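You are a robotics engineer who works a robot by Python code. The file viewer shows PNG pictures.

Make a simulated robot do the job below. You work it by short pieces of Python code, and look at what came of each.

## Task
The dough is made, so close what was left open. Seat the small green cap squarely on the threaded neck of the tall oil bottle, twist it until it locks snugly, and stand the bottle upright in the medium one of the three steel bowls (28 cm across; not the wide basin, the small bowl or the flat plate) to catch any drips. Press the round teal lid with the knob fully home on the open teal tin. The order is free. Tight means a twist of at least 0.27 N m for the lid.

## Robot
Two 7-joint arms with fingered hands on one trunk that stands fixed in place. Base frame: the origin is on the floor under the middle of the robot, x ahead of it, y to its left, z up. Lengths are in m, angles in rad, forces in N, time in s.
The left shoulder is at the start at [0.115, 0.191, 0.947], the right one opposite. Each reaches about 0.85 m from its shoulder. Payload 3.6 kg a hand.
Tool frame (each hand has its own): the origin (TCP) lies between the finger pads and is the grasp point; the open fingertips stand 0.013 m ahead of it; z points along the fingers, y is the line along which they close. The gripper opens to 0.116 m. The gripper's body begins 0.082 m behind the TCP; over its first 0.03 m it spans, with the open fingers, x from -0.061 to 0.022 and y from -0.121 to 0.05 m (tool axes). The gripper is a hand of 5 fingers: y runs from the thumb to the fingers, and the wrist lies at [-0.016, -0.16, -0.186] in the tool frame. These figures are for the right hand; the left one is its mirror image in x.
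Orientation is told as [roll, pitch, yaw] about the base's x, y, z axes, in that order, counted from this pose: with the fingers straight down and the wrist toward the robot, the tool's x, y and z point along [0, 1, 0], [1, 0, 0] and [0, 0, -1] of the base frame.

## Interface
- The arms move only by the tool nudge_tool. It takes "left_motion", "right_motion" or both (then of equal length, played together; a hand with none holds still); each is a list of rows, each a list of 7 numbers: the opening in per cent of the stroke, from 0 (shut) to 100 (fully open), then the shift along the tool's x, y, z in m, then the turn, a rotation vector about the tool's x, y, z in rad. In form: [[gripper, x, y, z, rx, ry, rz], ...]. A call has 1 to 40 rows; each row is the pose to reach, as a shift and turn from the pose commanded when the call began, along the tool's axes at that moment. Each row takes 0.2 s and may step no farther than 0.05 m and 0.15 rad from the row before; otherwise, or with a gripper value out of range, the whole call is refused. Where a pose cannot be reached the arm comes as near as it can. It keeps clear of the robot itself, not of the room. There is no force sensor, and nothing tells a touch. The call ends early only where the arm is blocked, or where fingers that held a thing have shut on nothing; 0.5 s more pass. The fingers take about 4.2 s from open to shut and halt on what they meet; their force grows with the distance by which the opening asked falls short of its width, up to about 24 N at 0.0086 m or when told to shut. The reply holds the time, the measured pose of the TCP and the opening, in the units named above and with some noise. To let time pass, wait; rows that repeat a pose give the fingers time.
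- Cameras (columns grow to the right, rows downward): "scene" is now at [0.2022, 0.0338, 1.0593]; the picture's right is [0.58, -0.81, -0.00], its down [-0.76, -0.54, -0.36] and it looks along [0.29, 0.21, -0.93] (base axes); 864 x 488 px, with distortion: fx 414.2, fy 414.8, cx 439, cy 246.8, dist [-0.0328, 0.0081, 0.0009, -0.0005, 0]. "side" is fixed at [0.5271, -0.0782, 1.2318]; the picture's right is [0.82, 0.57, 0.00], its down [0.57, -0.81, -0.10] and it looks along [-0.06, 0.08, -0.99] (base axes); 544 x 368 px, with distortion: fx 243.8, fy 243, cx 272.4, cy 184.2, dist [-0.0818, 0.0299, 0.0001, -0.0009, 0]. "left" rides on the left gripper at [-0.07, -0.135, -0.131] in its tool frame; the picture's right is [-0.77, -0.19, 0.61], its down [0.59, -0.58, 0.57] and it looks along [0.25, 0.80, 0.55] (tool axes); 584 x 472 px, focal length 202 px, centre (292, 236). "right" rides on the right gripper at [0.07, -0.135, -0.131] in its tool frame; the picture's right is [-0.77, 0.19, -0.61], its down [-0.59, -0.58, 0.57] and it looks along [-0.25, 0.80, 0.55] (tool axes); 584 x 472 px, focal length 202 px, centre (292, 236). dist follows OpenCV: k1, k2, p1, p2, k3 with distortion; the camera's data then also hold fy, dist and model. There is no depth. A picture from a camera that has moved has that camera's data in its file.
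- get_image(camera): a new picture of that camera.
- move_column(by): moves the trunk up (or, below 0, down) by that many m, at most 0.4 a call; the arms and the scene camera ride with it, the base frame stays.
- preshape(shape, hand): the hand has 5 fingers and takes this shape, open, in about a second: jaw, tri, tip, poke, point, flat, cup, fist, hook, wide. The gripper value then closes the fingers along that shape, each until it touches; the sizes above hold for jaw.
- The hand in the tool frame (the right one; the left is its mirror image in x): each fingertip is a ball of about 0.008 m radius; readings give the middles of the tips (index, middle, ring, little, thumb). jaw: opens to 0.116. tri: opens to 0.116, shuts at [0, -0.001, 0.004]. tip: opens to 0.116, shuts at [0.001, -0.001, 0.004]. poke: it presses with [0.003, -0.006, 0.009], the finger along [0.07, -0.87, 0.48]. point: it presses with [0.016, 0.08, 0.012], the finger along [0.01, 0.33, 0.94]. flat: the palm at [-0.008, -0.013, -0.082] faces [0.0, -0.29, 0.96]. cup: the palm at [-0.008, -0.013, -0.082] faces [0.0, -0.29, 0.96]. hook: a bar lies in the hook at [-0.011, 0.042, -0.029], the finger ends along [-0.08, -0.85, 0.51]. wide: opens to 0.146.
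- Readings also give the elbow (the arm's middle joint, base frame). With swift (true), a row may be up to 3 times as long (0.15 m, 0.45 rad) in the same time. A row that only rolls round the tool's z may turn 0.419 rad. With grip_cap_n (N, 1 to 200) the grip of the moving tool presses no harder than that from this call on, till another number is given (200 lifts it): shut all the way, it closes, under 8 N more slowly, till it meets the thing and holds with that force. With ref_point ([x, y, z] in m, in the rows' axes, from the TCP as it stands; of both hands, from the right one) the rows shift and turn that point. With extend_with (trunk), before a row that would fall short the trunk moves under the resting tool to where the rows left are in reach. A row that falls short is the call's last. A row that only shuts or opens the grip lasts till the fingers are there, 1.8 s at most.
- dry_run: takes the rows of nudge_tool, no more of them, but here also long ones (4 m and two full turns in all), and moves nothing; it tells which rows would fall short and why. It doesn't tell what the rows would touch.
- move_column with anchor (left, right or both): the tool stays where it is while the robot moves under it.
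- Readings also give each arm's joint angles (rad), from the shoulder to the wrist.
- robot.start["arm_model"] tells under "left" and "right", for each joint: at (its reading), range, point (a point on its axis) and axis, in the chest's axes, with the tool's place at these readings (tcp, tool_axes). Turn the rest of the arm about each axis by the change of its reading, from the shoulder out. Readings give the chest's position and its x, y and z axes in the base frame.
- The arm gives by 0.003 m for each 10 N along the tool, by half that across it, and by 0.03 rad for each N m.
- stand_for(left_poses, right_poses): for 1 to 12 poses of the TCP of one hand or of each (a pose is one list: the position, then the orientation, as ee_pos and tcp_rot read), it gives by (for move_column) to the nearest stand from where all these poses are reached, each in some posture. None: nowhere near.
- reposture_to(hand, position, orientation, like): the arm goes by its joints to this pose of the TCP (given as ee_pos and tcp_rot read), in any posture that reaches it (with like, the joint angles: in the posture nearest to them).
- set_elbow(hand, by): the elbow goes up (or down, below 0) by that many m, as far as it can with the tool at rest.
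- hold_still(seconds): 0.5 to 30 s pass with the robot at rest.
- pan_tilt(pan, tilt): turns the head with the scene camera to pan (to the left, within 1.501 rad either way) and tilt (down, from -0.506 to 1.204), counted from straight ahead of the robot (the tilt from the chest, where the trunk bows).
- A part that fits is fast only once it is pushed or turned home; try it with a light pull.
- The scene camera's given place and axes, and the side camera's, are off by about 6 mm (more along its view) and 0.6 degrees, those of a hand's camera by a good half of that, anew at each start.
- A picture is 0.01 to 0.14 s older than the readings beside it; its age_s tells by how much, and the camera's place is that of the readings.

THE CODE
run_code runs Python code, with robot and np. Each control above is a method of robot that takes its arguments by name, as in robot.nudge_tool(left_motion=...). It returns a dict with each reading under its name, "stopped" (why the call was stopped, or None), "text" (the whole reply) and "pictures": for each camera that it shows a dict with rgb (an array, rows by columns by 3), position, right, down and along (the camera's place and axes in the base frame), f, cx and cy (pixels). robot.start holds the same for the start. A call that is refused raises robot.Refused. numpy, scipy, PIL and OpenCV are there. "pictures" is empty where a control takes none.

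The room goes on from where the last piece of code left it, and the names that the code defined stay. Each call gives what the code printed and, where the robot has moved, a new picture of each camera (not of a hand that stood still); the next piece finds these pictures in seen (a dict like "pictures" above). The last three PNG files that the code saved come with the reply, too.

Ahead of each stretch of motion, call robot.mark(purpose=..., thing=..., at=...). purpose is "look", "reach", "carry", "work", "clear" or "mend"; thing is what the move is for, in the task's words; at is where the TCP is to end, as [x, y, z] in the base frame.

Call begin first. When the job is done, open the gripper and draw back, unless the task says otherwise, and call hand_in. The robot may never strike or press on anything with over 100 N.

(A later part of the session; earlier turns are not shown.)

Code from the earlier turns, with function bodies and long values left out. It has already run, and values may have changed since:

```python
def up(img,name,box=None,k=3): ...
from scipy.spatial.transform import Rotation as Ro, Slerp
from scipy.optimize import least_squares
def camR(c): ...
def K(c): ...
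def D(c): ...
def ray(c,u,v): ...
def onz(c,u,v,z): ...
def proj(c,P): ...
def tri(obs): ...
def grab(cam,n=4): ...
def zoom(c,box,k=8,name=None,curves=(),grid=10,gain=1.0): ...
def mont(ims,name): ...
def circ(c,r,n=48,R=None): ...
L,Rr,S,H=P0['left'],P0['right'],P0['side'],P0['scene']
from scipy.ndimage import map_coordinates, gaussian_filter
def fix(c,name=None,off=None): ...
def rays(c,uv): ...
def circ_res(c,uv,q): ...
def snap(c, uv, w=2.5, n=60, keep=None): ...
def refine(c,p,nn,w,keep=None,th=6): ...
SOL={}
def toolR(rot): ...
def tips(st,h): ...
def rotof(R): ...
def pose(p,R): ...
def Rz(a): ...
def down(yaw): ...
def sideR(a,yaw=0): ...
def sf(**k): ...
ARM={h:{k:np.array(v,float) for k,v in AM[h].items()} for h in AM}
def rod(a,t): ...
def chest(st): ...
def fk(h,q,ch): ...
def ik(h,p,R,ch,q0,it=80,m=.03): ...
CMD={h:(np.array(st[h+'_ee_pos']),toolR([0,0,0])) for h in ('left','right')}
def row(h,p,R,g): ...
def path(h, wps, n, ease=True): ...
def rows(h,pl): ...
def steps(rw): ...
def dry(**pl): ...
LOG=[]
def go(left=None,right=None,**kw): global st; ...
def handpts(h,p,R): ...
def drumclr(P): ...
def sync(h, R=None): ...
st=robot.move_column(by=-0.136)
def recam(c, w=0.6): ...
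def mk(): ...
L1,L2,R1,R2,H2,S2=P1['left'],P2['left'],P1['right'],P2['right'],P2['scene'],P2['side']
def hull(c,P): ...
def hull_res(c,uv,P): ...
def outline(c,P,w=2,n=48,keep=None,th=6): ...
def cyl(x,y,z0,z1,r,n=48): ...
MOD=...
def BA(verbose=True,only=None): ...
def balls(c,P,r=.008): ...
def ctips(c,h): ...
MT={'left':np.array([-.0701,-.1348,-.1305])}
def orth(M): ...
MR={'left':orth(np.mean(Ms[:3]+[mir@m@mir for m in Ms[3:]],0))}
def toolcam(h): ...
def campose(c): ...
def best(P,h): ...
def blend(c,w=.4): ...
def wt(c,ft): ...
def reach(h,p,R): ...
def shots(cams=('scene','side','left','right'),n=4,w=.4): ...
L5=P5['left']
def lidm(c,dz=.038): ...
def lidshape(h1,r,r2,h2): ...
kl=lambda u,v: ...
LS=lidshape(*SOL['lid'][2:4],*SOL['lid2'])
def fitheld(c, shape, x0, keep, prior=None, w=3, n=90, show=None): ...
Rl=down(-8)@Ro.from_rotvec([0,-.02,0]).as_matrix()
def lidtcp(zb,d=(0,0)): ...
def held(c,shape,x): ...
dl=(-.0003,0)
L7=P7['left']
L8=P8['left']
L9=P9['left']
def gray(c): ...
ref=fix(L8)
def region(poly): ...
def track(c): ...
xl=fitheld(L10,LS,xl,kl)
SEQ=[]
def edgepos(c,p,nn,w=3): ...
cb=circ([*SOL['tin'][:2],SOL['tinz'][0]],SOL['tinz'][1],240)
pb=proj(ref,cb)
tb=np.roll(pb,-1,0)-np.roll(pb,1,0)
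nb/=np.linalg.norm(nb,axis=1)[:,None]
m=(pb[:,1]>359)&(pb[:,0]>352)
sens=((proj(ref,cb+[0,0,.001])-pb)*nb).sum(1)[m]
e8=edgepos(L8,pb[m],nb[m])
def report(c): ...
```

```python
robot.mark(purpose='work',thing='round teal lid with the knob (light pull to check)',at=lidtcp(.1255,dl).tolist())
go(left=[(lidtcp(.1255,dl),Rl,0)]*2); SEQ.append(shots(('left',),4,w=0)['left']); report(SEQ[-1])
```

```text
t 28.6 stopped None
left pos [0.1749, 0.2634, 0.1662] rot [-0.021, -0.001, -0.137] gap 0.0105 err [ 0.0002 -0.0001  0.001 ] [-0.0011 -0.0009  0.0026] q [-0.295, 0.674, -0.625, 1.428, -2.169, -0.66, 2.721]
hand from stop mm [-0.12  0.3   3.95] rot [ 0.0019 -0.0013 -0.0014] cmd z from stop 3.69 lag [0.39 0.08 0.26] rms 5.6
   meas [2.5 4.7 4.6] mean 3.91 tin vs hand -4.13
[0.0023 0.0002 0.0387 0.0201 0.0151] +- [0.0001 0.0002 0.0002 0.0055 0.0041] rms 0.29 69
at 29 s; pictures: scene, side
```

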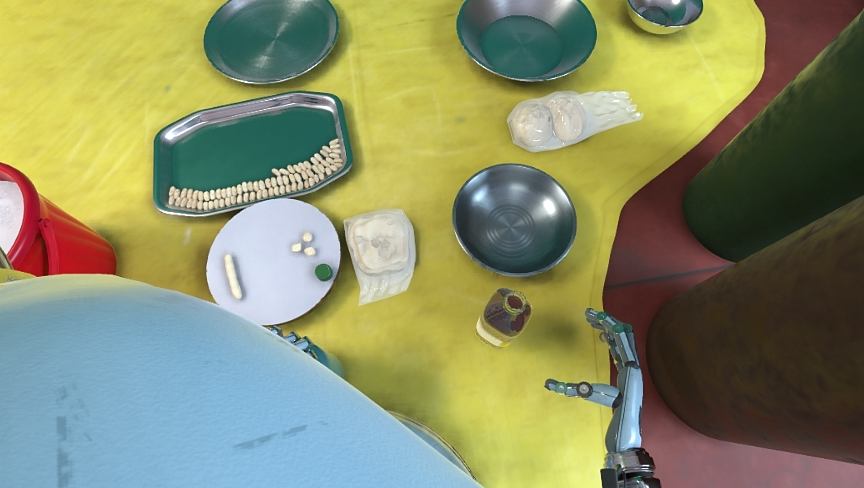

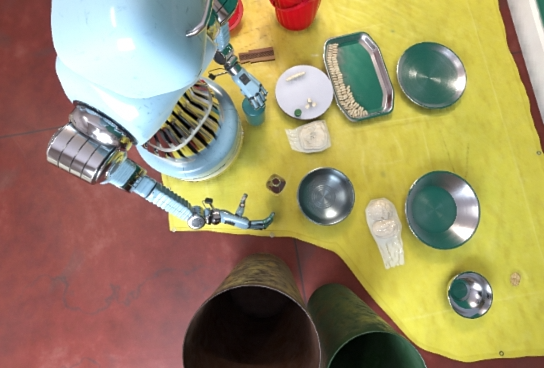

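```python
ZS=L8['tool'][0][2]-lidtcp(0,dl)[2]
def at(mm): return (lidtcp(ZS+mm*1e-3,dl),Rl,0)
def step(rw):
    go(left=rw); SEQ.append(shots(('left',),5,w=0)['left']); report(SEQ[-1])
robot.mark(purpose='work',thing='round teal lid with the knob (lift clear and press home again)',at=at(0)[0].tolist())
step([at(z) for z in (14,36,60,72,72,60,40,24,14,7,3,1.5)])
step([at(0)]*2)
step([at(z) for z in (-5,-10,-14,-17,-19.5,-19.5,-19.5,-19.5)])
print(st['text'])
```

```text
t 31.2 stopped None
left pos [0.1743, 0.2633, 0.1643] rot [-0.021, -0.003, -0.137] gap 0.0105 err [-0.0004 -0.0002  0.0013] [-0.0014 -0.0028  0.0026] q [-0.283, 0.675, -0.639, 1.414, -2.161, -0.672, 2.721]
hand from stop mm [-0.19 -0.13  2.14] rot [ 0.0012 -0.0021 -0.0018] cmd z from stop 1.5 lag [ 0.32 -0.34  0.64] rms 4.9
   meas [0.3 2.8 2.2] mean 1.77 tin vs hand -1.84
[0.0023 0.0001 0.0386 0.0215 0.0143] +- [0.0001 0.0002 0.0002 0.0055 0.0042] rms 0.3 69
t 31.7 stopped None
left pos [0.1762, 0.2635, 0.1621] rot [-0.023, -0.001, -0.137] gap 0.0105 err [0.0015 0.     0.0006] [-0.0031 -0.0006  0.0026] q [-0.279, 0.674, -0.641, 1.41, -2.161, -0.672, 2.723]
hand from stop mm [ 0.09 -0.21  1.04] rot [ 0.0011 -0.0014 -0.0015] cmd z from stop 0.0 lag [ 0.61 -0.42  1.04] rms 4.8
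   meas [-0.7  0.6  1.4] mean 0.42 tin vs hand -1.58
[0.0021 0.0001 0.0386 0.0214 0.0095] +- [0.0001 0.0002 0.0002 0.0054 0.004 ] rms 0.32 69
t 33.3 stopped stopped in row 6 (left hand): the arm was blocked; the commanded pose is now the measured one
time: 33.3
left_ee_pos: [0.1746, 0.2635, 0.1617]
left_tcp_rot: [-0.028, 0.009, -0.136]
left_finger_gap: 0.0108
left_shape: jaw
left_fingertips: [[-0.0091, 0.012, 0.0045], [0.0093, 0.0123, 0.0046], [0.0267, 0.0063, -0.0014], [0.044, 0.009, -0.0161], [0.0009, -0.0149, 0.0032]]
left_joint angles: [-0.288, 0.672, -0.623, 1.421, -2.169, -0.649, 2.726]
left_elbow: [-0.0097, 0.3721, 0.6287]
right_ee_pos: [0.4722, -0.1022, 0.2272]
right_tcp_rot: [1.046, -0.001, -0.005]
right_finger_gap: 0.1159
right_shape: jaw
right_fingertips: [[0.0087, 0.0656, 0.004], [-0.0096, 0.0657, 0.0048], [-0.0276, 0.0664, 0.0002], [-0.0435, 0.0663, -0.0206], [0.0, -0.0673, 0.0042]]
right_joint angles: [0.199, 0.202, 0.051, 1.319, 2.046, -0.686, -1.007]
right_elbow: [0.0981, -0.2533, 0.4985]
left joints allow a turn about the tool's z of: [2.269, -0.175]
trunk travel left (down, up): [0.0, 0.762]
chest position: [0.1679, -0.0012, 0.8092]
chest axes: [[0.8287, -0.0002, -0.5597], [0.0004, 1.0, 0.0001], [0.5597, -0.0003, 0.8287]]
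head pan, tilt: [0.621, 1.201]
stopped in row 6 (left hand): the arm was blocked; the commanded pose is now the measured one
left pos [0.1746, 0.2635, 0.1617] rot [-0.028, 0.009, -0.136] gap 0.0108 err [-0.0001  0.      0.0197] [-0.0067  0.01    0.0037] q [-0.288, 0.672, -0.623, 1.421, -2.169, -0.649, 2.726]
hand from stop mm [-1.   -0.12  0.26] rot [-0.0013  0.0117 -0.0015] cmd z from stop -19.5 lag [-0.48 -0.33 19.76] rms 6.8
   meas [-0.   0.2  0.7] mean 0.27 tin vs hand 5.73
[0.0023 0.0004 0.0385 0.0155 0.0199] +- [0.0001 0.0002 0.0002 0.0054 0.004 ] rms 0.31 69
time: 33.3
left_ee_pos: [0.1746, 0.2635, 0.1617]
left_tcp_rot: [-0.028, 0.009, -0.136]
left_finger_gap: 0.0108
left_shape: jaw
left_fingertips: [[-0.0091, 0.012, 0.0045], [0.0093, 0.0123, 0.0046], [0.0267, 0.0063, -0.0014], [0.044, 0.009, -0.0161], [0.0009, -0.0149, 0.0032]]
left_joint angles: [-0.288, 0.672, -0.623, 1.421, -2.169, -0.649, 2.726]
left_elbow: [-0.0097, 0.3721, 0.6287]
right_ee_pos: [0.4722, -0.1022, 0.2272]
right_tcp_rot: [1.046, -0.001, -0.005]
right_finger_gap: 0.1159
right_shape: jaw
right_fingertips: [[0.0087, 0.0656, 0.004], [-0.0096, 0.0657, 0.0048], [-0.0276, 0.0664, 0.0002], [-0.0435, 0.0663, -0.0206], [0.0, -0.0673, 0.0042]]
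right_joint angles: [0.199, 0.202, 0.051, 1.319, 2.046, -0.686, -1.007]
right_elbow: [0.0981, -0.2533, 0.4985]
left joints allow a turn about the tool's z of: [2.269, -0.175]
trunk travel left (down, up): [0.0, 0.762]
chest position: [0.1679, -0.0012, 0.8092]
chest axes: [[0.8287, -0.0002, -0.5597], [0.0004, 1.0, 0.0001], [0.5597, -0.0003, 0.8287]]
head pan, tilt: [0.621, 1.201]
stopped in row 6 (left hand): the arm was blocked; the commanded pose is now the measured one
at 33 s; pictures: scene, left, side
```

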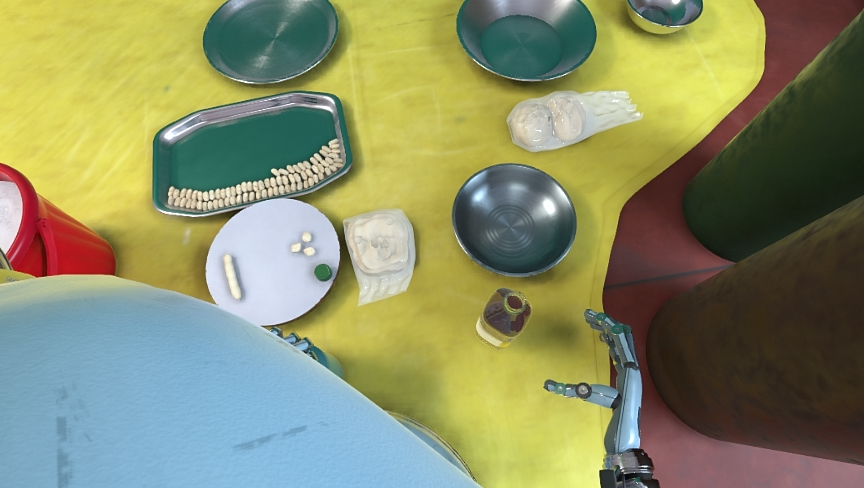

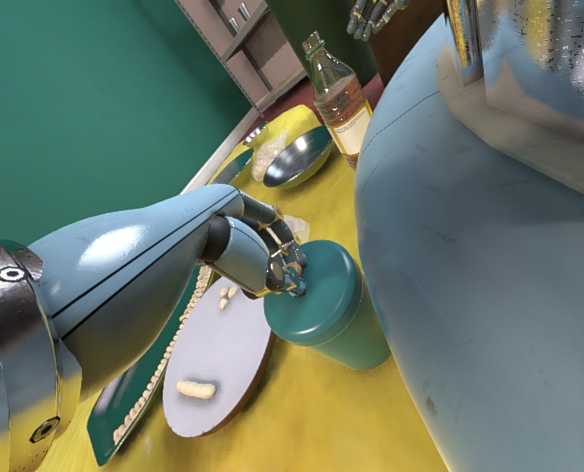

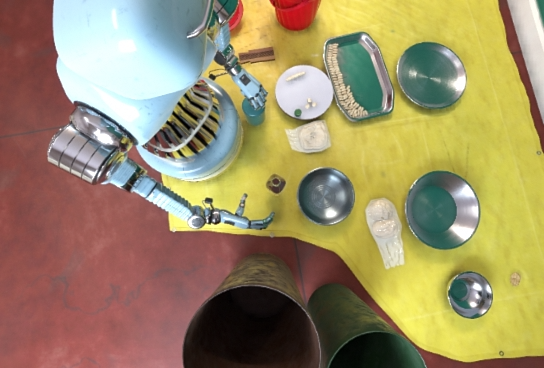

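```python
sync('left');sync('right')
print((CMD['left'][0]-L8['tool'][0])*1e3)
c=shots(('left','right'),6,w=0); report(c['left']); print(c['right']['raw'][0])
print(fk('right',st['right_joint angles'],chest(st))[0])
for s_ in LOG[-14:]: print(s_['time'],s_['chest position'],s_['chest axes'][0],s_['right_ee_pos'],s_['left_finger_gap'])
```

```text
sync left [0.1755 0.2632 0.1611] [-0.028   0.0039 -0.1347] change [ 0.0008 -0.0003  0.019 ] [-0.0074  0.0049  0.0049]
sync right [ 0.4721 -0.1017  0.2276] [ 1.0466  0.0041 -0.0037] change [-0.0009 -0.0001 -0.0025] [-0.0009  0.0043 -0.0036]
[ 0.2947 -0.0878 -0.4725]
hand from stop mm [-0.99 -0.12  0.26] rot [-0.0013  0.0117 -0.0015] cmd z from stop -0.47 lag [-1.29 -0.04  0.74] rms 6.8
   meas [-0.   0.2  0.7] mean 0.27 tin vs hand 5.73
[0.0024 0.0006 0.0386 0.0129 0.0214] +- [0.0001 0.0002 0.0002 0.0054 0.004 ] rms 0.3 70
[ 0.4717 -0.1019  0.2285]
[ 0.4714 -0.1026  0.2263]
20.6 [0.1677, 0.0001, 0.81] [0.8298, 0.001, -0.558] [0.4717, -0.1021, 0.2306] 0.0106
21.9 [0.1682, 0.0001, 0.809] [0.8291, -0.0003, -0.5591] [0.472, -0.102, 0.2309] 0.0105
23.2 [0.1682, 0.0002, 0.809] [0.8291, 0.0, -0.5591] [0.472, -0.1019, 0.2307] 0.0105
24.4 [0.1678, 0.0005, 0.8105] [0.8299, -0.0001, -0.5579] [0.472, -0.1019, 0.2307] 0.0105
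24.9 [0.1679, 0.0005, 0.8105] [0.8299, -0.0001, -0.558] [0.472, -0.1019, 0.2307] 0.0105
25.4 [0.1678, 0.0005, 0.8105] [0.8299, 0.0, -0.5579] [0.4719, -0.1019, 0.2306] 0.0105
25.9 [0.1677, 0.0004, 0.8106] [0.83, 0.0001, -0.5578] [0.4719, -0.102, 0.2307] 0.0105
26.7 [0.1667, -0.0012, 0.8096] [0.8306, 0.0011, -0.5569] [0.4717, -0.1021, 0.2305] 0.0106
27.8 [0.1685, -0.0001, 0.8085] [0.8299, -0.0004, -0.558] [0.472, -0.1019, 0.2309] 0.0105
28.1 [0.1685, -0.0, 0.8086] [0.8299, -0.0001, -0.558] [0.472, -0.1018, 0.2308] 0.0105
28.6 [0.1684, -0.0, 0.8086] [0.8299, 0.0001, -0.5579] [0.472, -0.1019, 0.2308] 0.0105
31.2 [0.1683, -0.0, 0.8089] [0.8302, -0.0001, -0.5575] [0.4719, -0.102, 0.2306] 0.0105
31.7 [0.1683, -0.0001, 0.8089] [0.8302, 0.0, -0.5574] [0.4719, -0.1019, 0.2307] 0.0105
33.3 [0.1679, -0.0012, 0.8092] [0.8287, -0.0002, -0.5597] [0.4722, -0.1022, 0.2272] 0.0108
at 33 s; pictures: scene, side
```

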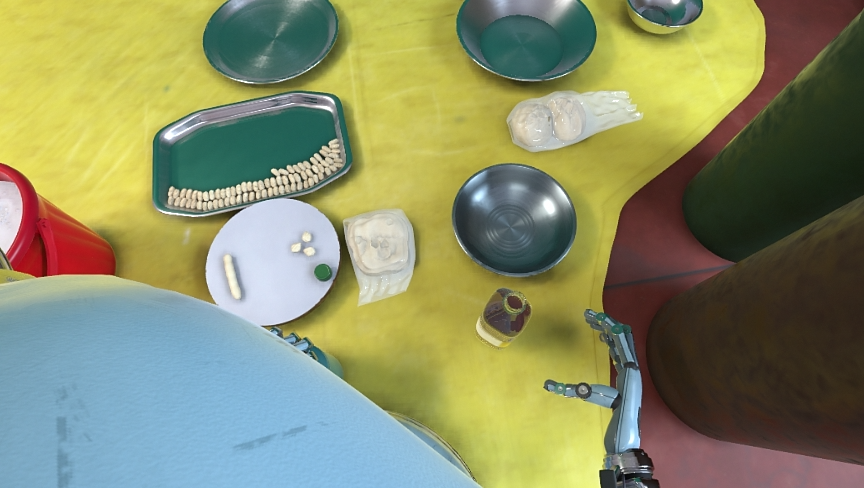

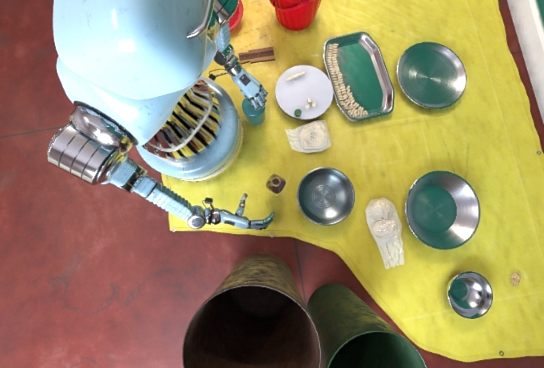

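```python
pS,RS=CMD['left'][0].copy(),CMD['left'][1].copy(); pS[2]=L8['tool'][0][2]
def at(mm,g=0): return (pS+[0,0,mm*1e-3],RS,g)
robot.mark(purpose='work',thing='round teal lid with the knob (light pull to check)',at=at(.55)[0].tolist())
step([at(z) for z in (-.1,.25,.55,.55)])
```

```text
t 34.3 stopped None
left pos [0.1759, 0.2625, 0.1609] rot [-0.026, 0.006, -0.137] gap 0.0108 err [ 0.0004 -0.0007 -0.0012] [ 0.0023  0.0018 -0.0023] q [-0.288, 0.67, -0.623, 1.421, -2.169, -0.651, 2.724]
hand from stop mm [-0.05 -0.61  0.18] rot [-0.0006  0.0078 -0.0006] cmd z from stop 0.55 lag [-0.34 -0.53 -0.37] rms 5.4
   meas [ 0.3 -0.6  0.6] mean 0.09 tin vs hand 4.42
[0.0023 0.0006 0.0387 0.0168 0.0206] +- [0.0001 0.0002 0.0002 0.0055 0.0042] rms 0.28 69
at 34 s; pictures: scene, side
```

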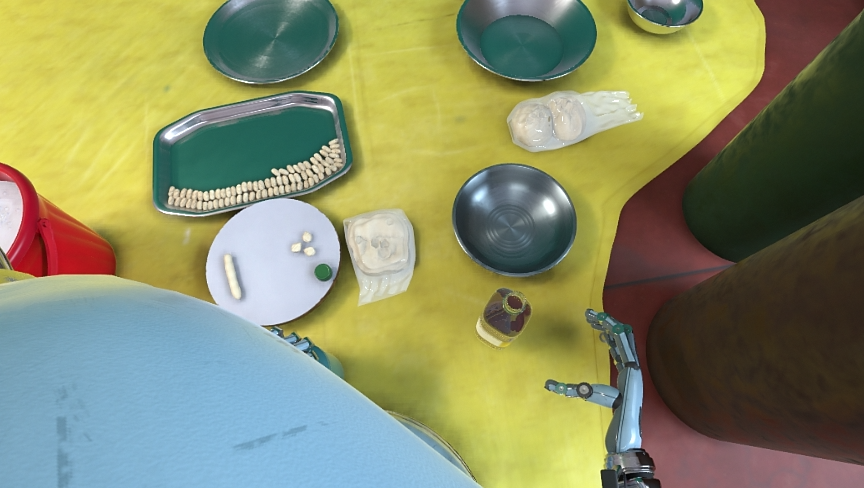

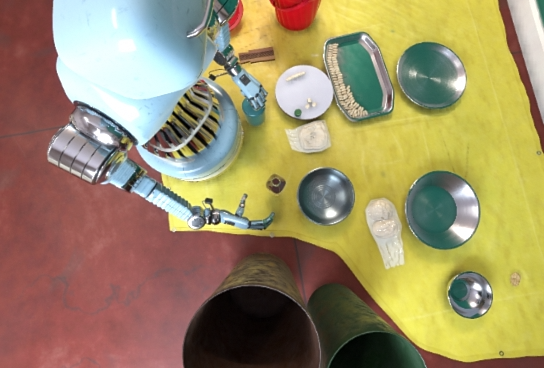

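```python
robot.mark(purpose='work',thing='round teal lid with the knob (light pull to check)',at=at(.9)[0].tolist())
step([at(z) for z in (.75,.9,.9)])
```

```text
t 35.1 stopped None
left pos [0.1764, 0.2629, 0.1619] rot [-0.028, 0.007, -0.135] gap 0.0108 err [ 0.0009 -0.0003 -0.0005] [ 0.0004  0.0031 -0.0003] q [-0.286, 0.67, -0.623, 1.421, -2.168, -0.649, 2.726]
hand from stop mm [ 0.68 -0.29  0.22] rot [-0.0015  0.0076 -0.0005] cmd z from stop 0.9 lag [ 0.39 -0.2  -0.68] rms 5.5
   meas [-0.1  0.4 -0.6] mean -0.12 tin vs hand 4.32
[0.0023 0.0006 0.0388 0.0178 0.0192] +- [0.0001 0.0002 0.0002 0.0057 0.0043] rms 0.32 67
at 35 s; pictures: scene, side
```

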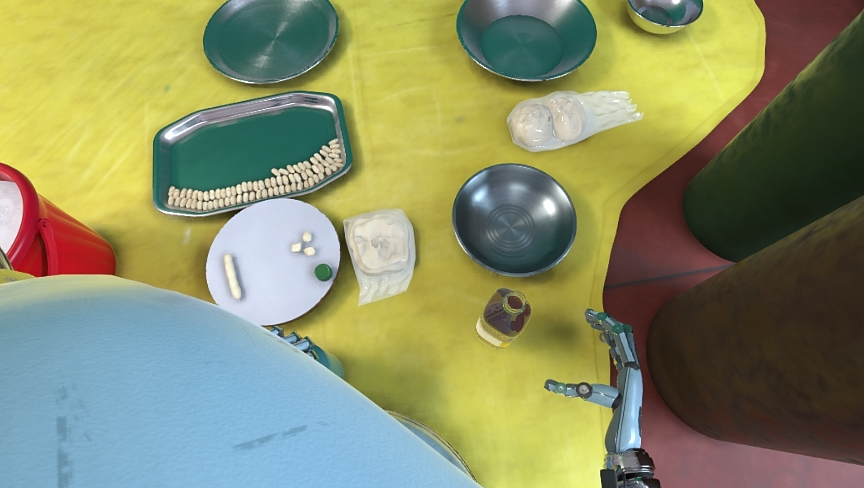

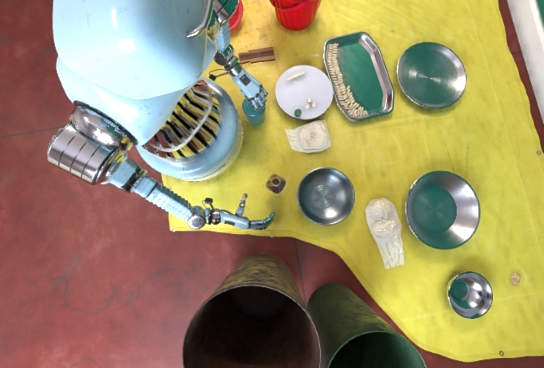

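```python
def sq(x,y,z,a,yaw,n=4.,N=64):
    t=np.linspace(0,2*np.pi,N,endpoint=False); r=a/(abs(np.cos(t))**n+abs(np.sin(t))**n)**(1/n)
    return np.c_[x+r*np.cos(t+yaw),y+r*np.sin(t+yaw),0*t+z]
def body(b): return np.r_[sq(b[0],b[1],.012,b[2],b[3],b[4]),sq(b[0],b[1],.003,b[2]-.005,b[3],b[4]),sq(b[0],b[1],b[5],b[2],b[3],b[4])]
b=np.array([.475,.0175,.038,-.05,4.,.2])
views=[(R1,lambda u,v:v>385 or u>302),(R2,lambda u,v:(v>338 and u<255) or v>356 or (252<u<270 and v<315)),(H2,lambda u,v:v>310 or u<500),(L,lambda u,v:v>192),(L5,lambda u,v:v>125),(H,lambda u,v:v>298 or u<510)]
for it in range(3):
    E=[(fix(c),outline(fix(c),body(b),3 if it==0 else 2,80,keep=k)) for c,k in views]
    so=least_squares(lambda b:np.concatenate([hull_res(c,uv,body(b)) for c,uv in E]),b,loss='soft_l1',f_scale=.4,x_scale=[.001,.001,.001,.02,.3,.003]); b=so.x
print(b,so.fun.std(),SOL['neck']); BOT=b
nk=SOL['neck']
cv=[(body(b),'red'),(circ(nk,.0145),'blue'),(circ(nk-[0,0,.019],.018),'cyan')]
mont([zoom(fix(R2),(155,240,310,410),5,curves=cv),zoom(fix(L5),(305,60,410,200),6,curves=cv),zoom(fix(H2),(470,280,540,355),7,curves=cv)],'a.png')
```

```text
[0.4755 0.0179 0.0381 0.0224 4.2648 0.1761] 0.8543837796942034 [0.4756 0.0175 0.2737]
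at 35 s; pictures: a.png
```

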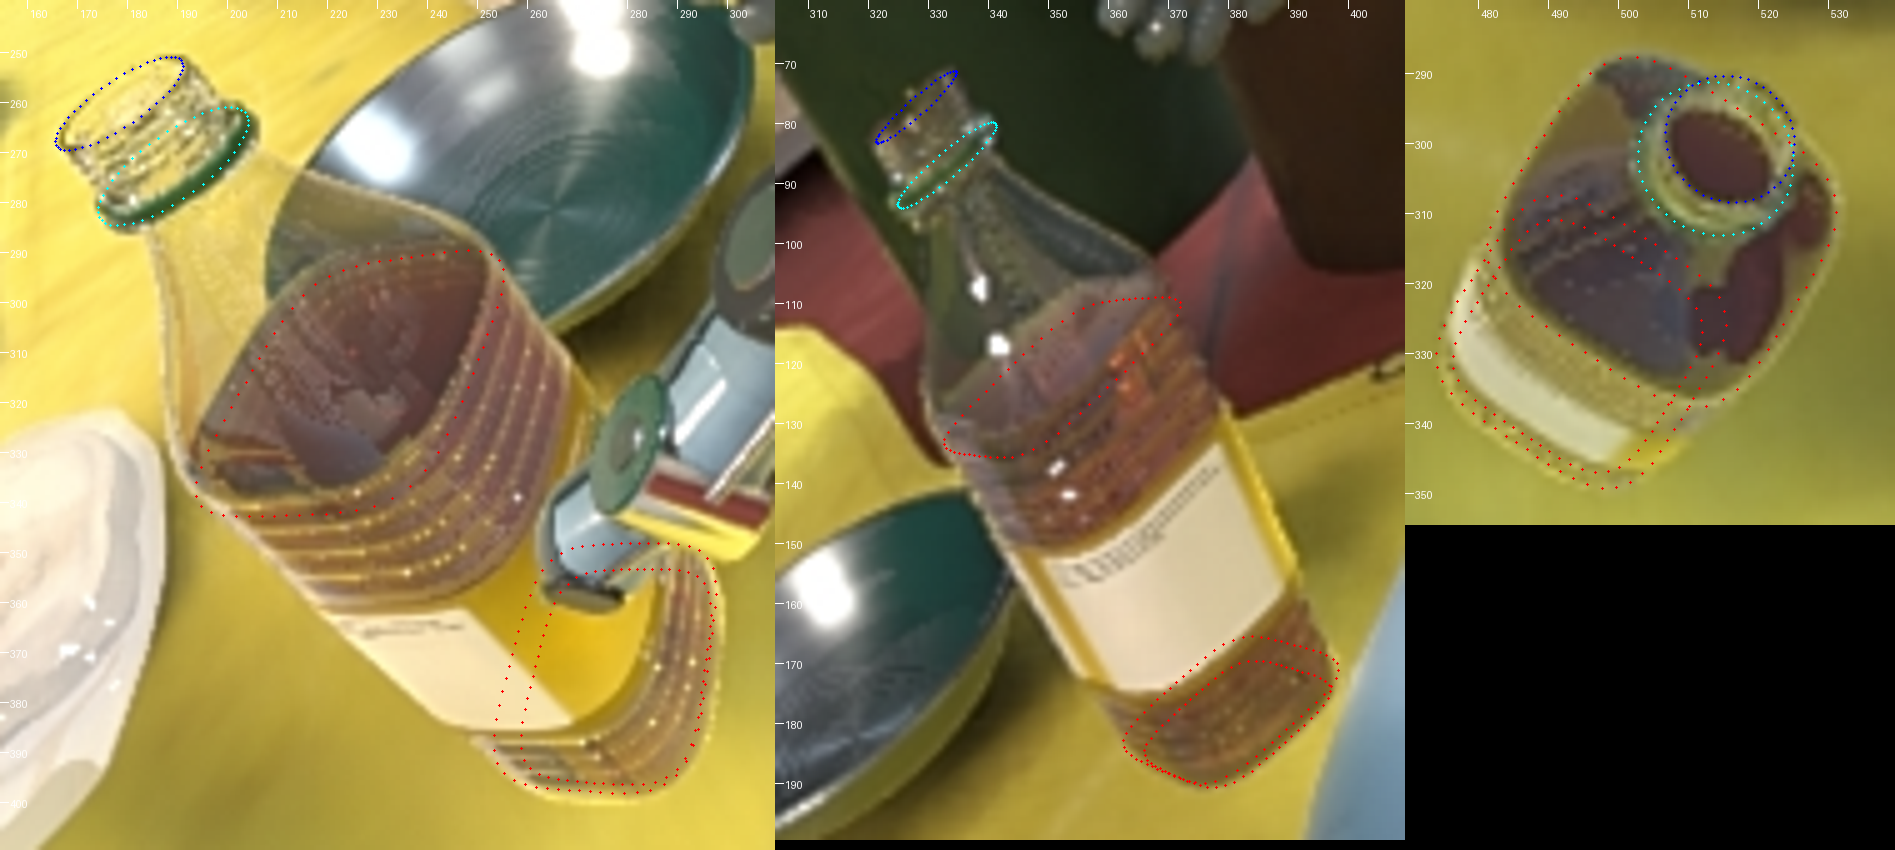

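```python
cap=np.array([.3528,.3881,.0565]); nk=np.array([.4756,.0176,.2737]); Rg=sideR(35); pg=np.array([.4755,.0177,.155])-Rg[:,2]*.002
def dr(lp,rp=None):
    k={'left_motion':[row('left',p,R,50) for p,R in lp]}
    if rp: k['right_motion']=[row('right',*rp,100)]*len(lp)
    return robot.dry_run(**k)['text'].split('\nleft fing')[0]
up_=(pS+[0,0,.06],RS)
for y in (5,10,15,20):
    print(y,dr([up_,(cap+[0,0,.1],down(y)),(cap,down(y))],(pg,Rg)))
pre=[up_,(cap+[0,0,.1],down(15)),(cap,down(15)),(cap+[0,0,.2],down(15))]
for y0 in (45,30,15,0):
    print(y0,dr(pre+[(nk+[0,0,.06],down(y0)),(nk,down(y0))]+[(nk,down(y)) for y in range(-30,-211,-30)],(pg,Rg)))
ch=chest(st)
def margins(h,q): rg=ARM[h]['range']; return np.minimum(q-rg[:,0],rg[:,1]-q).min()
q=np.array(st['left_joint angles'])
for p,R in pre+[(nk+[0,0,.06],down(15))]+[(nk,down(y)) for y in range(15,-226,-15)]:
    q,e=ik('left',p,R,ch,q); print(p,round(np.degrees(rotof(R)[2])),q.round(2),round(e,4),fk('left',q,ch)[2][3].round(2))
```

```text
5 left hand would fall short: row 3 (row 3: joint 7 at its end (1 is at the shoulder); short by 0.019 m and 0.0 rad; another posture of the arm reaches the last pose; with extend_with the robot looks for a place from which the rows are in reach)
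10 every row is in reach
15 every row is in reach
20 every row is in reach
45 left hand would fall short: row 13 (row 13: the arm would meet the robot's body; short by 0.0 m and 1.082 rad; another posture of the arm reaches the last pose; with extend_with the robot looks for a place from which the rows are in reach)
30 left hand would fall short: row 13 (row 13: the arm would meet the robot's body; short by 0.0 m and 1.082 rad; another posture of the arm reaches the last pose; with extend_with the robot looks for a place from which the rows are in reach)
15 left hand would fall short: row 13 (row 13: the arm would meet the robot's body; short by 0.0 m and 1.082 rad; another posture of the arm reaches the last pose; with extend_with the robot looks for a place from which the rows are in reach)
0 left hand would fall short: row 13 (row 13: the arm would meet the robot's body; short by 0.0 m and 1.082 rad; another posture of the arm reaches the last pose; with extend_with the robot looks for a place from which the rows are in reach)
[0.1755 0.2632 0.2215] -8 [-0.47  0.74 -0.52  1.7  -2.1  -0.58  2.61] 0.0001 [-0.04  0.39  0.68]
[0.3528 0.3881 0.1565] 15 [-0.12  0.49 -0.05  1.46 -1.58 -0.17  2.25] 0.0001 [0.02 0.34 0.57]
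[0.3528 0.3881 0.0565] 15 [ 0.3   0.61 -0.74  0.78 -1.76 -0.62  2.97] 0.0002 [0.14 0.35 0.53]
[0.3528 0.3881 0.2565] 15 [-0.29  0.98 -0.32  1.9  -0.97 -0.59  2.06] 0.0001 [0.04 0.44 0.68]
[0.4756 0.0176 0.3337] 15 [ 0.44  0.24 -0.86  2.06 -0.8  -1.5   1.2 ] 0.0 [0.16 0.23 0.48]
[0.4756 0.0176 0.2737] 15 [ 0.44  0.25 -0.86  1.85 -0.81 -1.36  1.35] 0.0001 [0.16 0.24 0.48]
[0.4756 0.0176 0.2737] 0 [ 0.45  0.42 -0.89  1.94 -0.68 -1.19  1.24] 0.0001 [0.18 0.28 0.49]
[0.4756 0.0176 0.2737] -15 [ 0.5   0.59 -0.93  1.99 -0.52 -1.01  1.13] 0.0001 [0.2  0.33 0.51]
[0.4756 0.0176 0.2737] -30 [ 0.59  0.75 -0.98  2.   -0.35 -0.81  1.02] 0.0001 [0.24 0.37 0.54]
[0.4756 0.0176 0.2737] -45 [ 0.74  0.89 -1.09  1.97 -0.17 -0.6   0.9 ] 0.0002 [0.28 0.39 0.57]
[0.4756 0.0176 0.2737] -60 [ 0.95  1.   -1.28  1.91  0.02 -0.37  0.76] 0.0 [0.33 0.4  0.61]
[0.4756 0.0176 0.2737] -75 [ 1.25  1.03 -1.58  1.82  0.2  -0.13  0.64] 0.0 [0.39 0.39 0.65]
[0.4756 0.0176 0.2737] -90 [ 1.55  0.97 -1.92  1.69  0.26  0.13  0.61] 0.0 [0.45 0.35 0.69]
[0.4756 0.0176 0.2737] -105 [ 1.74  0.84 -2.15  1.55  0.21  0.37  0.64] 0.0 [0.48 0.31 0.71]
[0.4756 0.0176 0.2737] -120 [ 1.84  0.71 -2.27  1.39  0.12  0.6   0.66] 0.0 [0.5  0.27 0.72]
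[0.4756 0.0176 0.2737] -135 [ 1.88  0.58 -2.34  1.23  0.02  0.81  0.65] 0.0002 [0.51 0.22 0.71]
[0.4756 0.0176 0.2737] -150 [ 1.89  0.45 -2.38  1.08 -0.07  1.    0.6 ] 0.0001 [0.51 0.19 0.71]
[0.4756 0.0176 0.2737] -165 [ 1.89  0.32 -2.41  0.92 -0.17  1.17  0.53] 0.0 [0.5  0.15 0.7 ]
[0.4756 0.0176 0.2737] -180 [ 1.89  0.2  -2.44  0.79 -0.27  1.31  0.44] 0.0 [0.49 0.11 0.69]
[0.4756 0.0176 0.2737] 165 [ 1.88  0.09 -2.49  0.7  -0.37  1.41  0.33] 0.0001 [0.48 0.08 0.68]
[0.4756 0.0176 0.2737] 150 [ 1.89 -0.   -2.53  0.68 -0.48  1.46  0.21] 0.0001 [0.47 0.06 0.68]
[0.4756 0.0176 0.2737] 135 [ 1.92 -0.07 -2.54  0.74 -0.63  1.45  0.13] 0.0 [0.46 0.04 0.68]
at 35 s; pictures: scene, side
```

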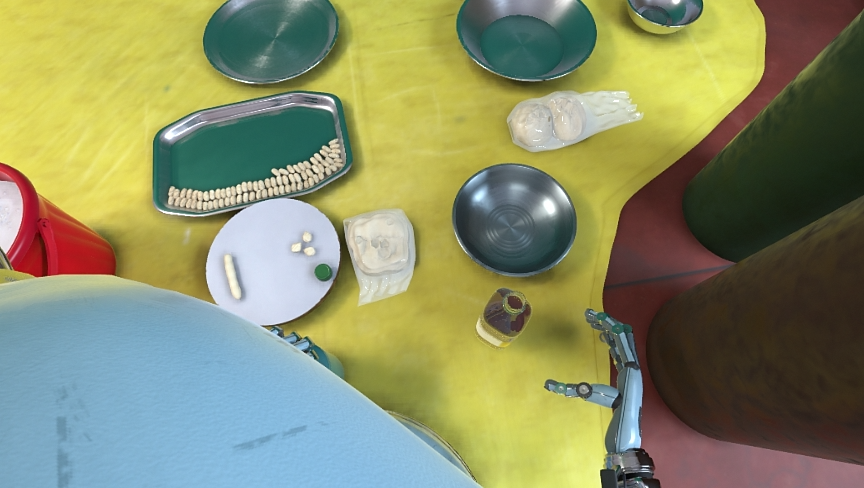

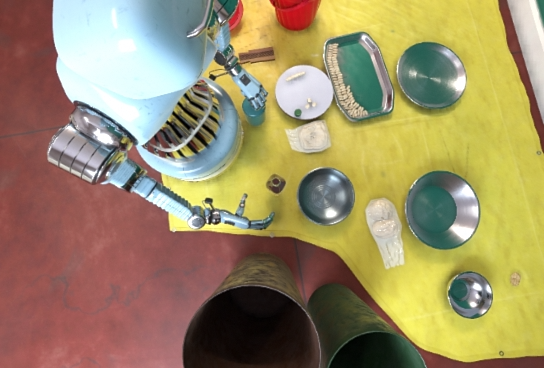

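```python
robot.mark(purpose='clear',thing='round teal lid with the knob',at=at(-1.5)[0].tolist())
go(left=[at(-1.5),at(-1.5,40)])
P11=shots(('left',),5,w=0); L11=P11['left']; x=track(L11); xl11=fitheld(L11,LS,xl,kl); print('lid bottom from stop',(x[2]-xl11[2]+.0385)*1e3)
print(st['left_fingertips'])
zoom(L11,(245,215,425,400),5,'a.png')
```

```text
t 37.0 stopped None
left pos [0.1764, 0.2627, 0.1626] rot [-0.029, -0.005, -0.134] gap 0.0472 err [ 0.0009 -0.0005  0.0026] [-0.0022 -0.0086  0.0007] q [-0.283, 0.67, -0.63, 1.412, -2.175, -0.667, 2.735]
hand from stop mm [ 1.5  -0.51  1.12] rot [-0.0032 -0.0032  0.0004] cmd z from stop -1.5 lag [ 1.21 -0.42  2.62] rms 5.6
[ 0.0002 -0.0006  0.0361  0.0395 -0.0633] +- [0.0002 0.0005 0.0004 0.0073 0.0069] rms 0.45 45
lid bottom from stop 3.5373239064034614
[[-0.0083, 0.0316, 0.005], [0.0091, 0.0318, 0.0043], [0.027, 0.0309, 0.0001], [0.0436, 0.0337, -0.0159], [0.0003, -0.0324, 0.0044]]
at 37 s; pictures: scene, left, side, a.png
```

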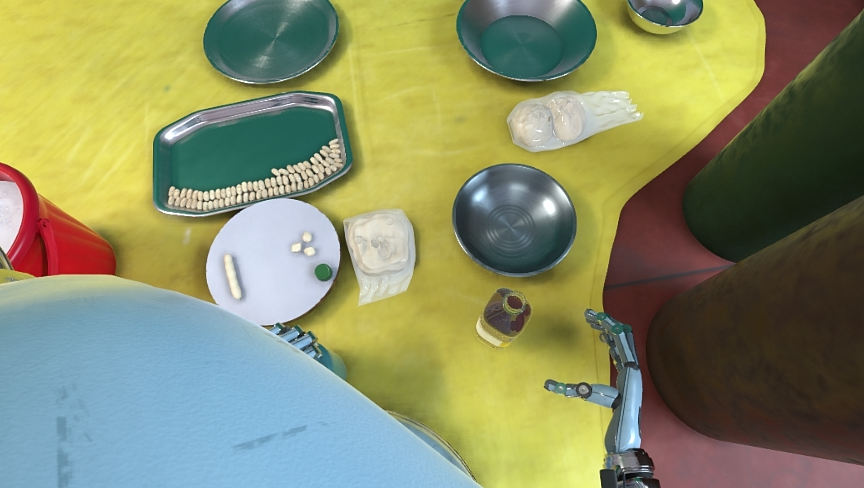

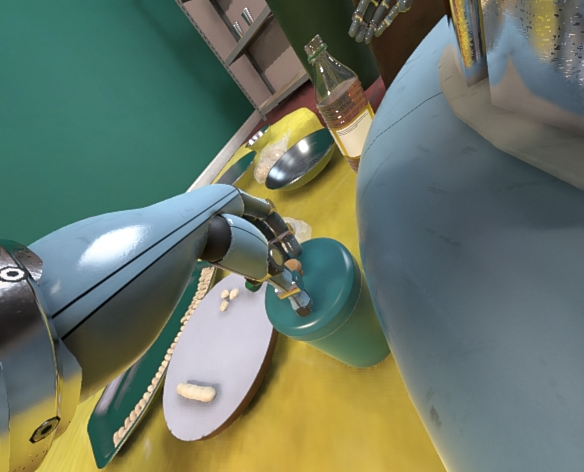

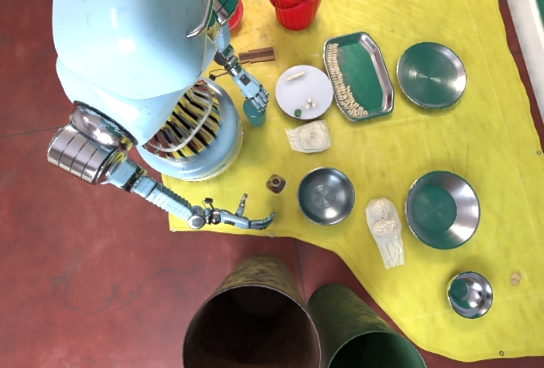

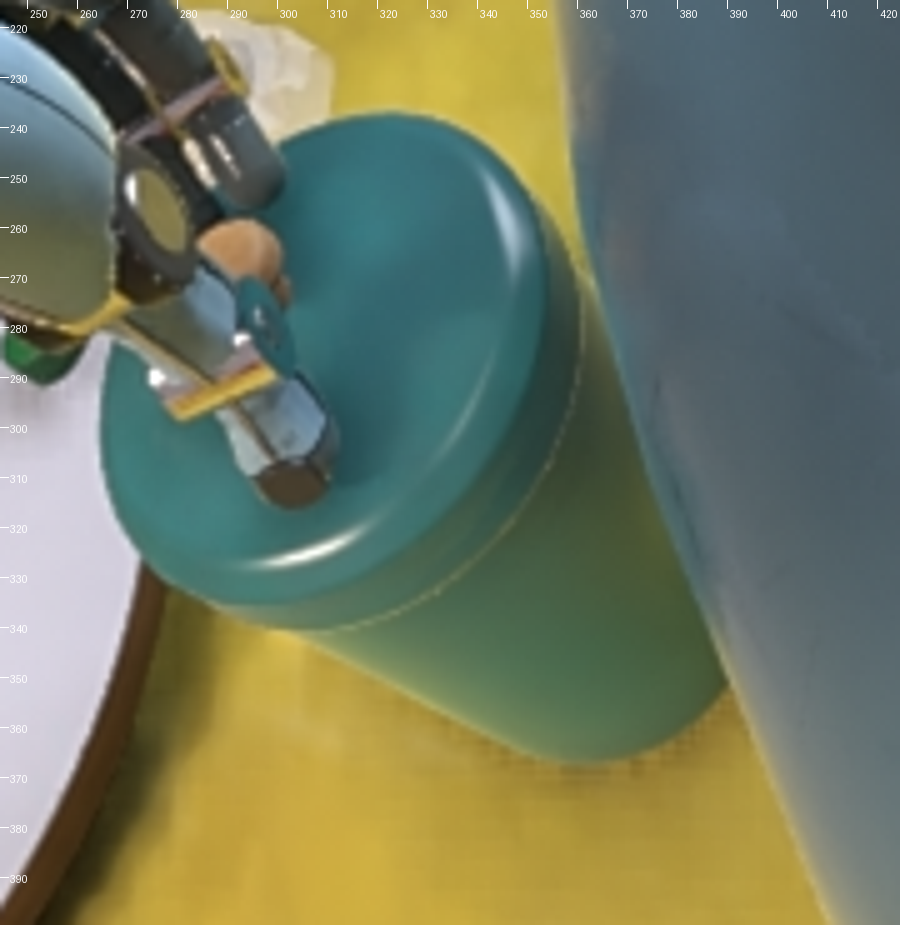

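```python
kl2=lambda u,v:u>306 or v>290
xl11=fitheld(L11,LS,[.002,.007,.0395,.025,.02],kl2,w=3); print('lid bottom from stop',(x[2]-xl11[2]+.0385)*1e3)
for c,xx in ((L8,fitheld(L8,LS,xl,kl)),(L11,xl11)):
    t=track(c); p=L8['tool'][0]+t[:3]; R=Ro.from_rotvec(t[3:6]).as_matrix()@L8['tool'][1]
    cc=dict(c); cc['tool']=(p,R); cc['position']=p+R@MT['left']; cc['right'],cc['down'],cc['along']=MR['left']@R.T
    ctr=held(cc,np.array([[0,0,0],[0,0,1.]]),xx); print('lid',ctr[0],'axis',ctr[1]-ctr[0])
    d0=np.r_[ctr[0][:2]-SOL['tin'][:2],0]
    uv=outline(fix(cc),MOD['tinb'](SOL)+d0,3,300,keep=lambda u,v:v>357 and 340<u<387)
    print('tin foot',SOL['tin'][:2]+least_squares(lambda z:hull_res(fix(cc),uv,MOD['tinb'](SOL)+[z[0],z[1],0]),d0[:2],x_scale=.001,loss='soft_l1',f_scale=.2).x)
```

```text
[0.0013 0.0046 0.0394 0.0369 0.0108] +- [0.0001 0.0002 0.0002 0.0051 0.0038] rms 0.24 69
lid bottom from stop 0.2482470365193709
[ 0.0023 -0.0002  0.0384  0.0276  0.0181] +- [0.0001 0.0002 0.0002 0.0051 0.0041] rms 0.31 69
hand from stop mm [0. 0. 0.] rot [0. 0. 0.] cmd z from stop -12.81 lag [ 0.51 -0.21 12.81] rms 0.0
lid [0.1753 0.2646 0.1231] axis [0.0281 0.0032 0.9996]
tin foot [0.1755 0.265 ]
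hand from stop mm [ 1.5  -0.51  1.12] rot [-0.0032 -0.0032  0.0004] cmd z from stop -1.5 lag [ 1.21 -0.42  2.62] rms 5.6
lid [0.1814 0.2623 0.1233] axis [0.0352 0.0123 0.9993]
tin foot [0.1816 0.2629]
at 37 s; pictures: none, as the robot has not moved
```

```python
capz=cap+[0,0,.003]
pl=path('left',[(.25,pS+[.002,.002,.05],down(-6),42),(.62,[.335,.376,.17],down(12),44),(.8,cap+[0,0,.045],down(15),44),(1,capz,down(15),44)],18,ease=False)
pr=path('right',[(1,pg,Rg,92)],18)
dry(left=pl,right=pr)
robot.mark(purpose='reach',thing='small green cap (left hand), oil bottle (right hand)',at=cap.tolist())
go(left=pl,right=pr)
P12=shots(); L12,R12,H12=P12['left'],P12['right'],P12['scene']
ft=np.array(st['left_fingertips']); print(ft)
mont([zoom(fix(L12),(245,215,355,335),7,curves=[(balls(fix(L12),wt(L12,ft)),'red'),(MOD['capb'](SOL),'yellow')]),zoom(fix(H12),(275,220,365,320),9,curves=[(balls(fix(H12),wt(L12,ft)),'red')])],'a.png')
q=proj(fix(R12),nk)[0]; print(q)
zoom(fix(R12),(q[0]-50,q[1]-40,q[0]+70,q[1]+70),9,'b.png',curves=[(circ(nk,.0145),'blue'),(circ(nk-[0,0,.02],.0185),'cyan')])
```

```text
{'left_motion': (np.float64(0.0405), np.float64(0.061)), 'right_motion': (np.float64(0.0122), np.float64(0.008))}
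every row is in reach
left fingertips at the last pose, as now bent (base frame): [[0.386, 0.388, 0.054], [0.382, 0.405, 0.055], [0.376, 0.422, 0.059], [0.375, 0.439, 0.075], [0.322, 0.38, 0.054]]
right fingertips at the last pose, as now bent (base frame): [[0.542, 0.025, 0.161], [0.542, 0.014, 0.145], [0.542, 0.0, 0.134], [0.542, -0.026, 0.132], [0.409, 0.019, 0.154]]
t 41.4 stopped None
left pos [0.3526, 0.3884, 0.0599] rot [-0.003, 0.003, 0.259] gap 0.0494 err [-0.0002  0.0003  0.0004] [-0.0037  0.0021 -0.0028] q [0.25, 0.557, -0.545, 0.792, -1.972, -0.543, 3.011]
right pos [0.475, 0.0159, 0.1558] rot [0.959, -0.002, -0.004] gap 0.1085 err [-0.0005 -0.0002 -0.0003] [-0.0009 -0.002  -0.004 ] q [0.389, 0.01, -0.063, 0.934, 2.316, -0.56, -1.543]
[[-0.0092  0.0324  0.0043]
 [ 0.0091  0.0338  0.0032]
 [ 0.0264  0.0344  0.0001]
 [ 0.044   0.0364 -0.0166]
 [ 0.0009 -0.0333  0.0053]]
[242.0148 150.7204]
at 41 s; pictures: scene, right, left, side, a.png, b.png
```

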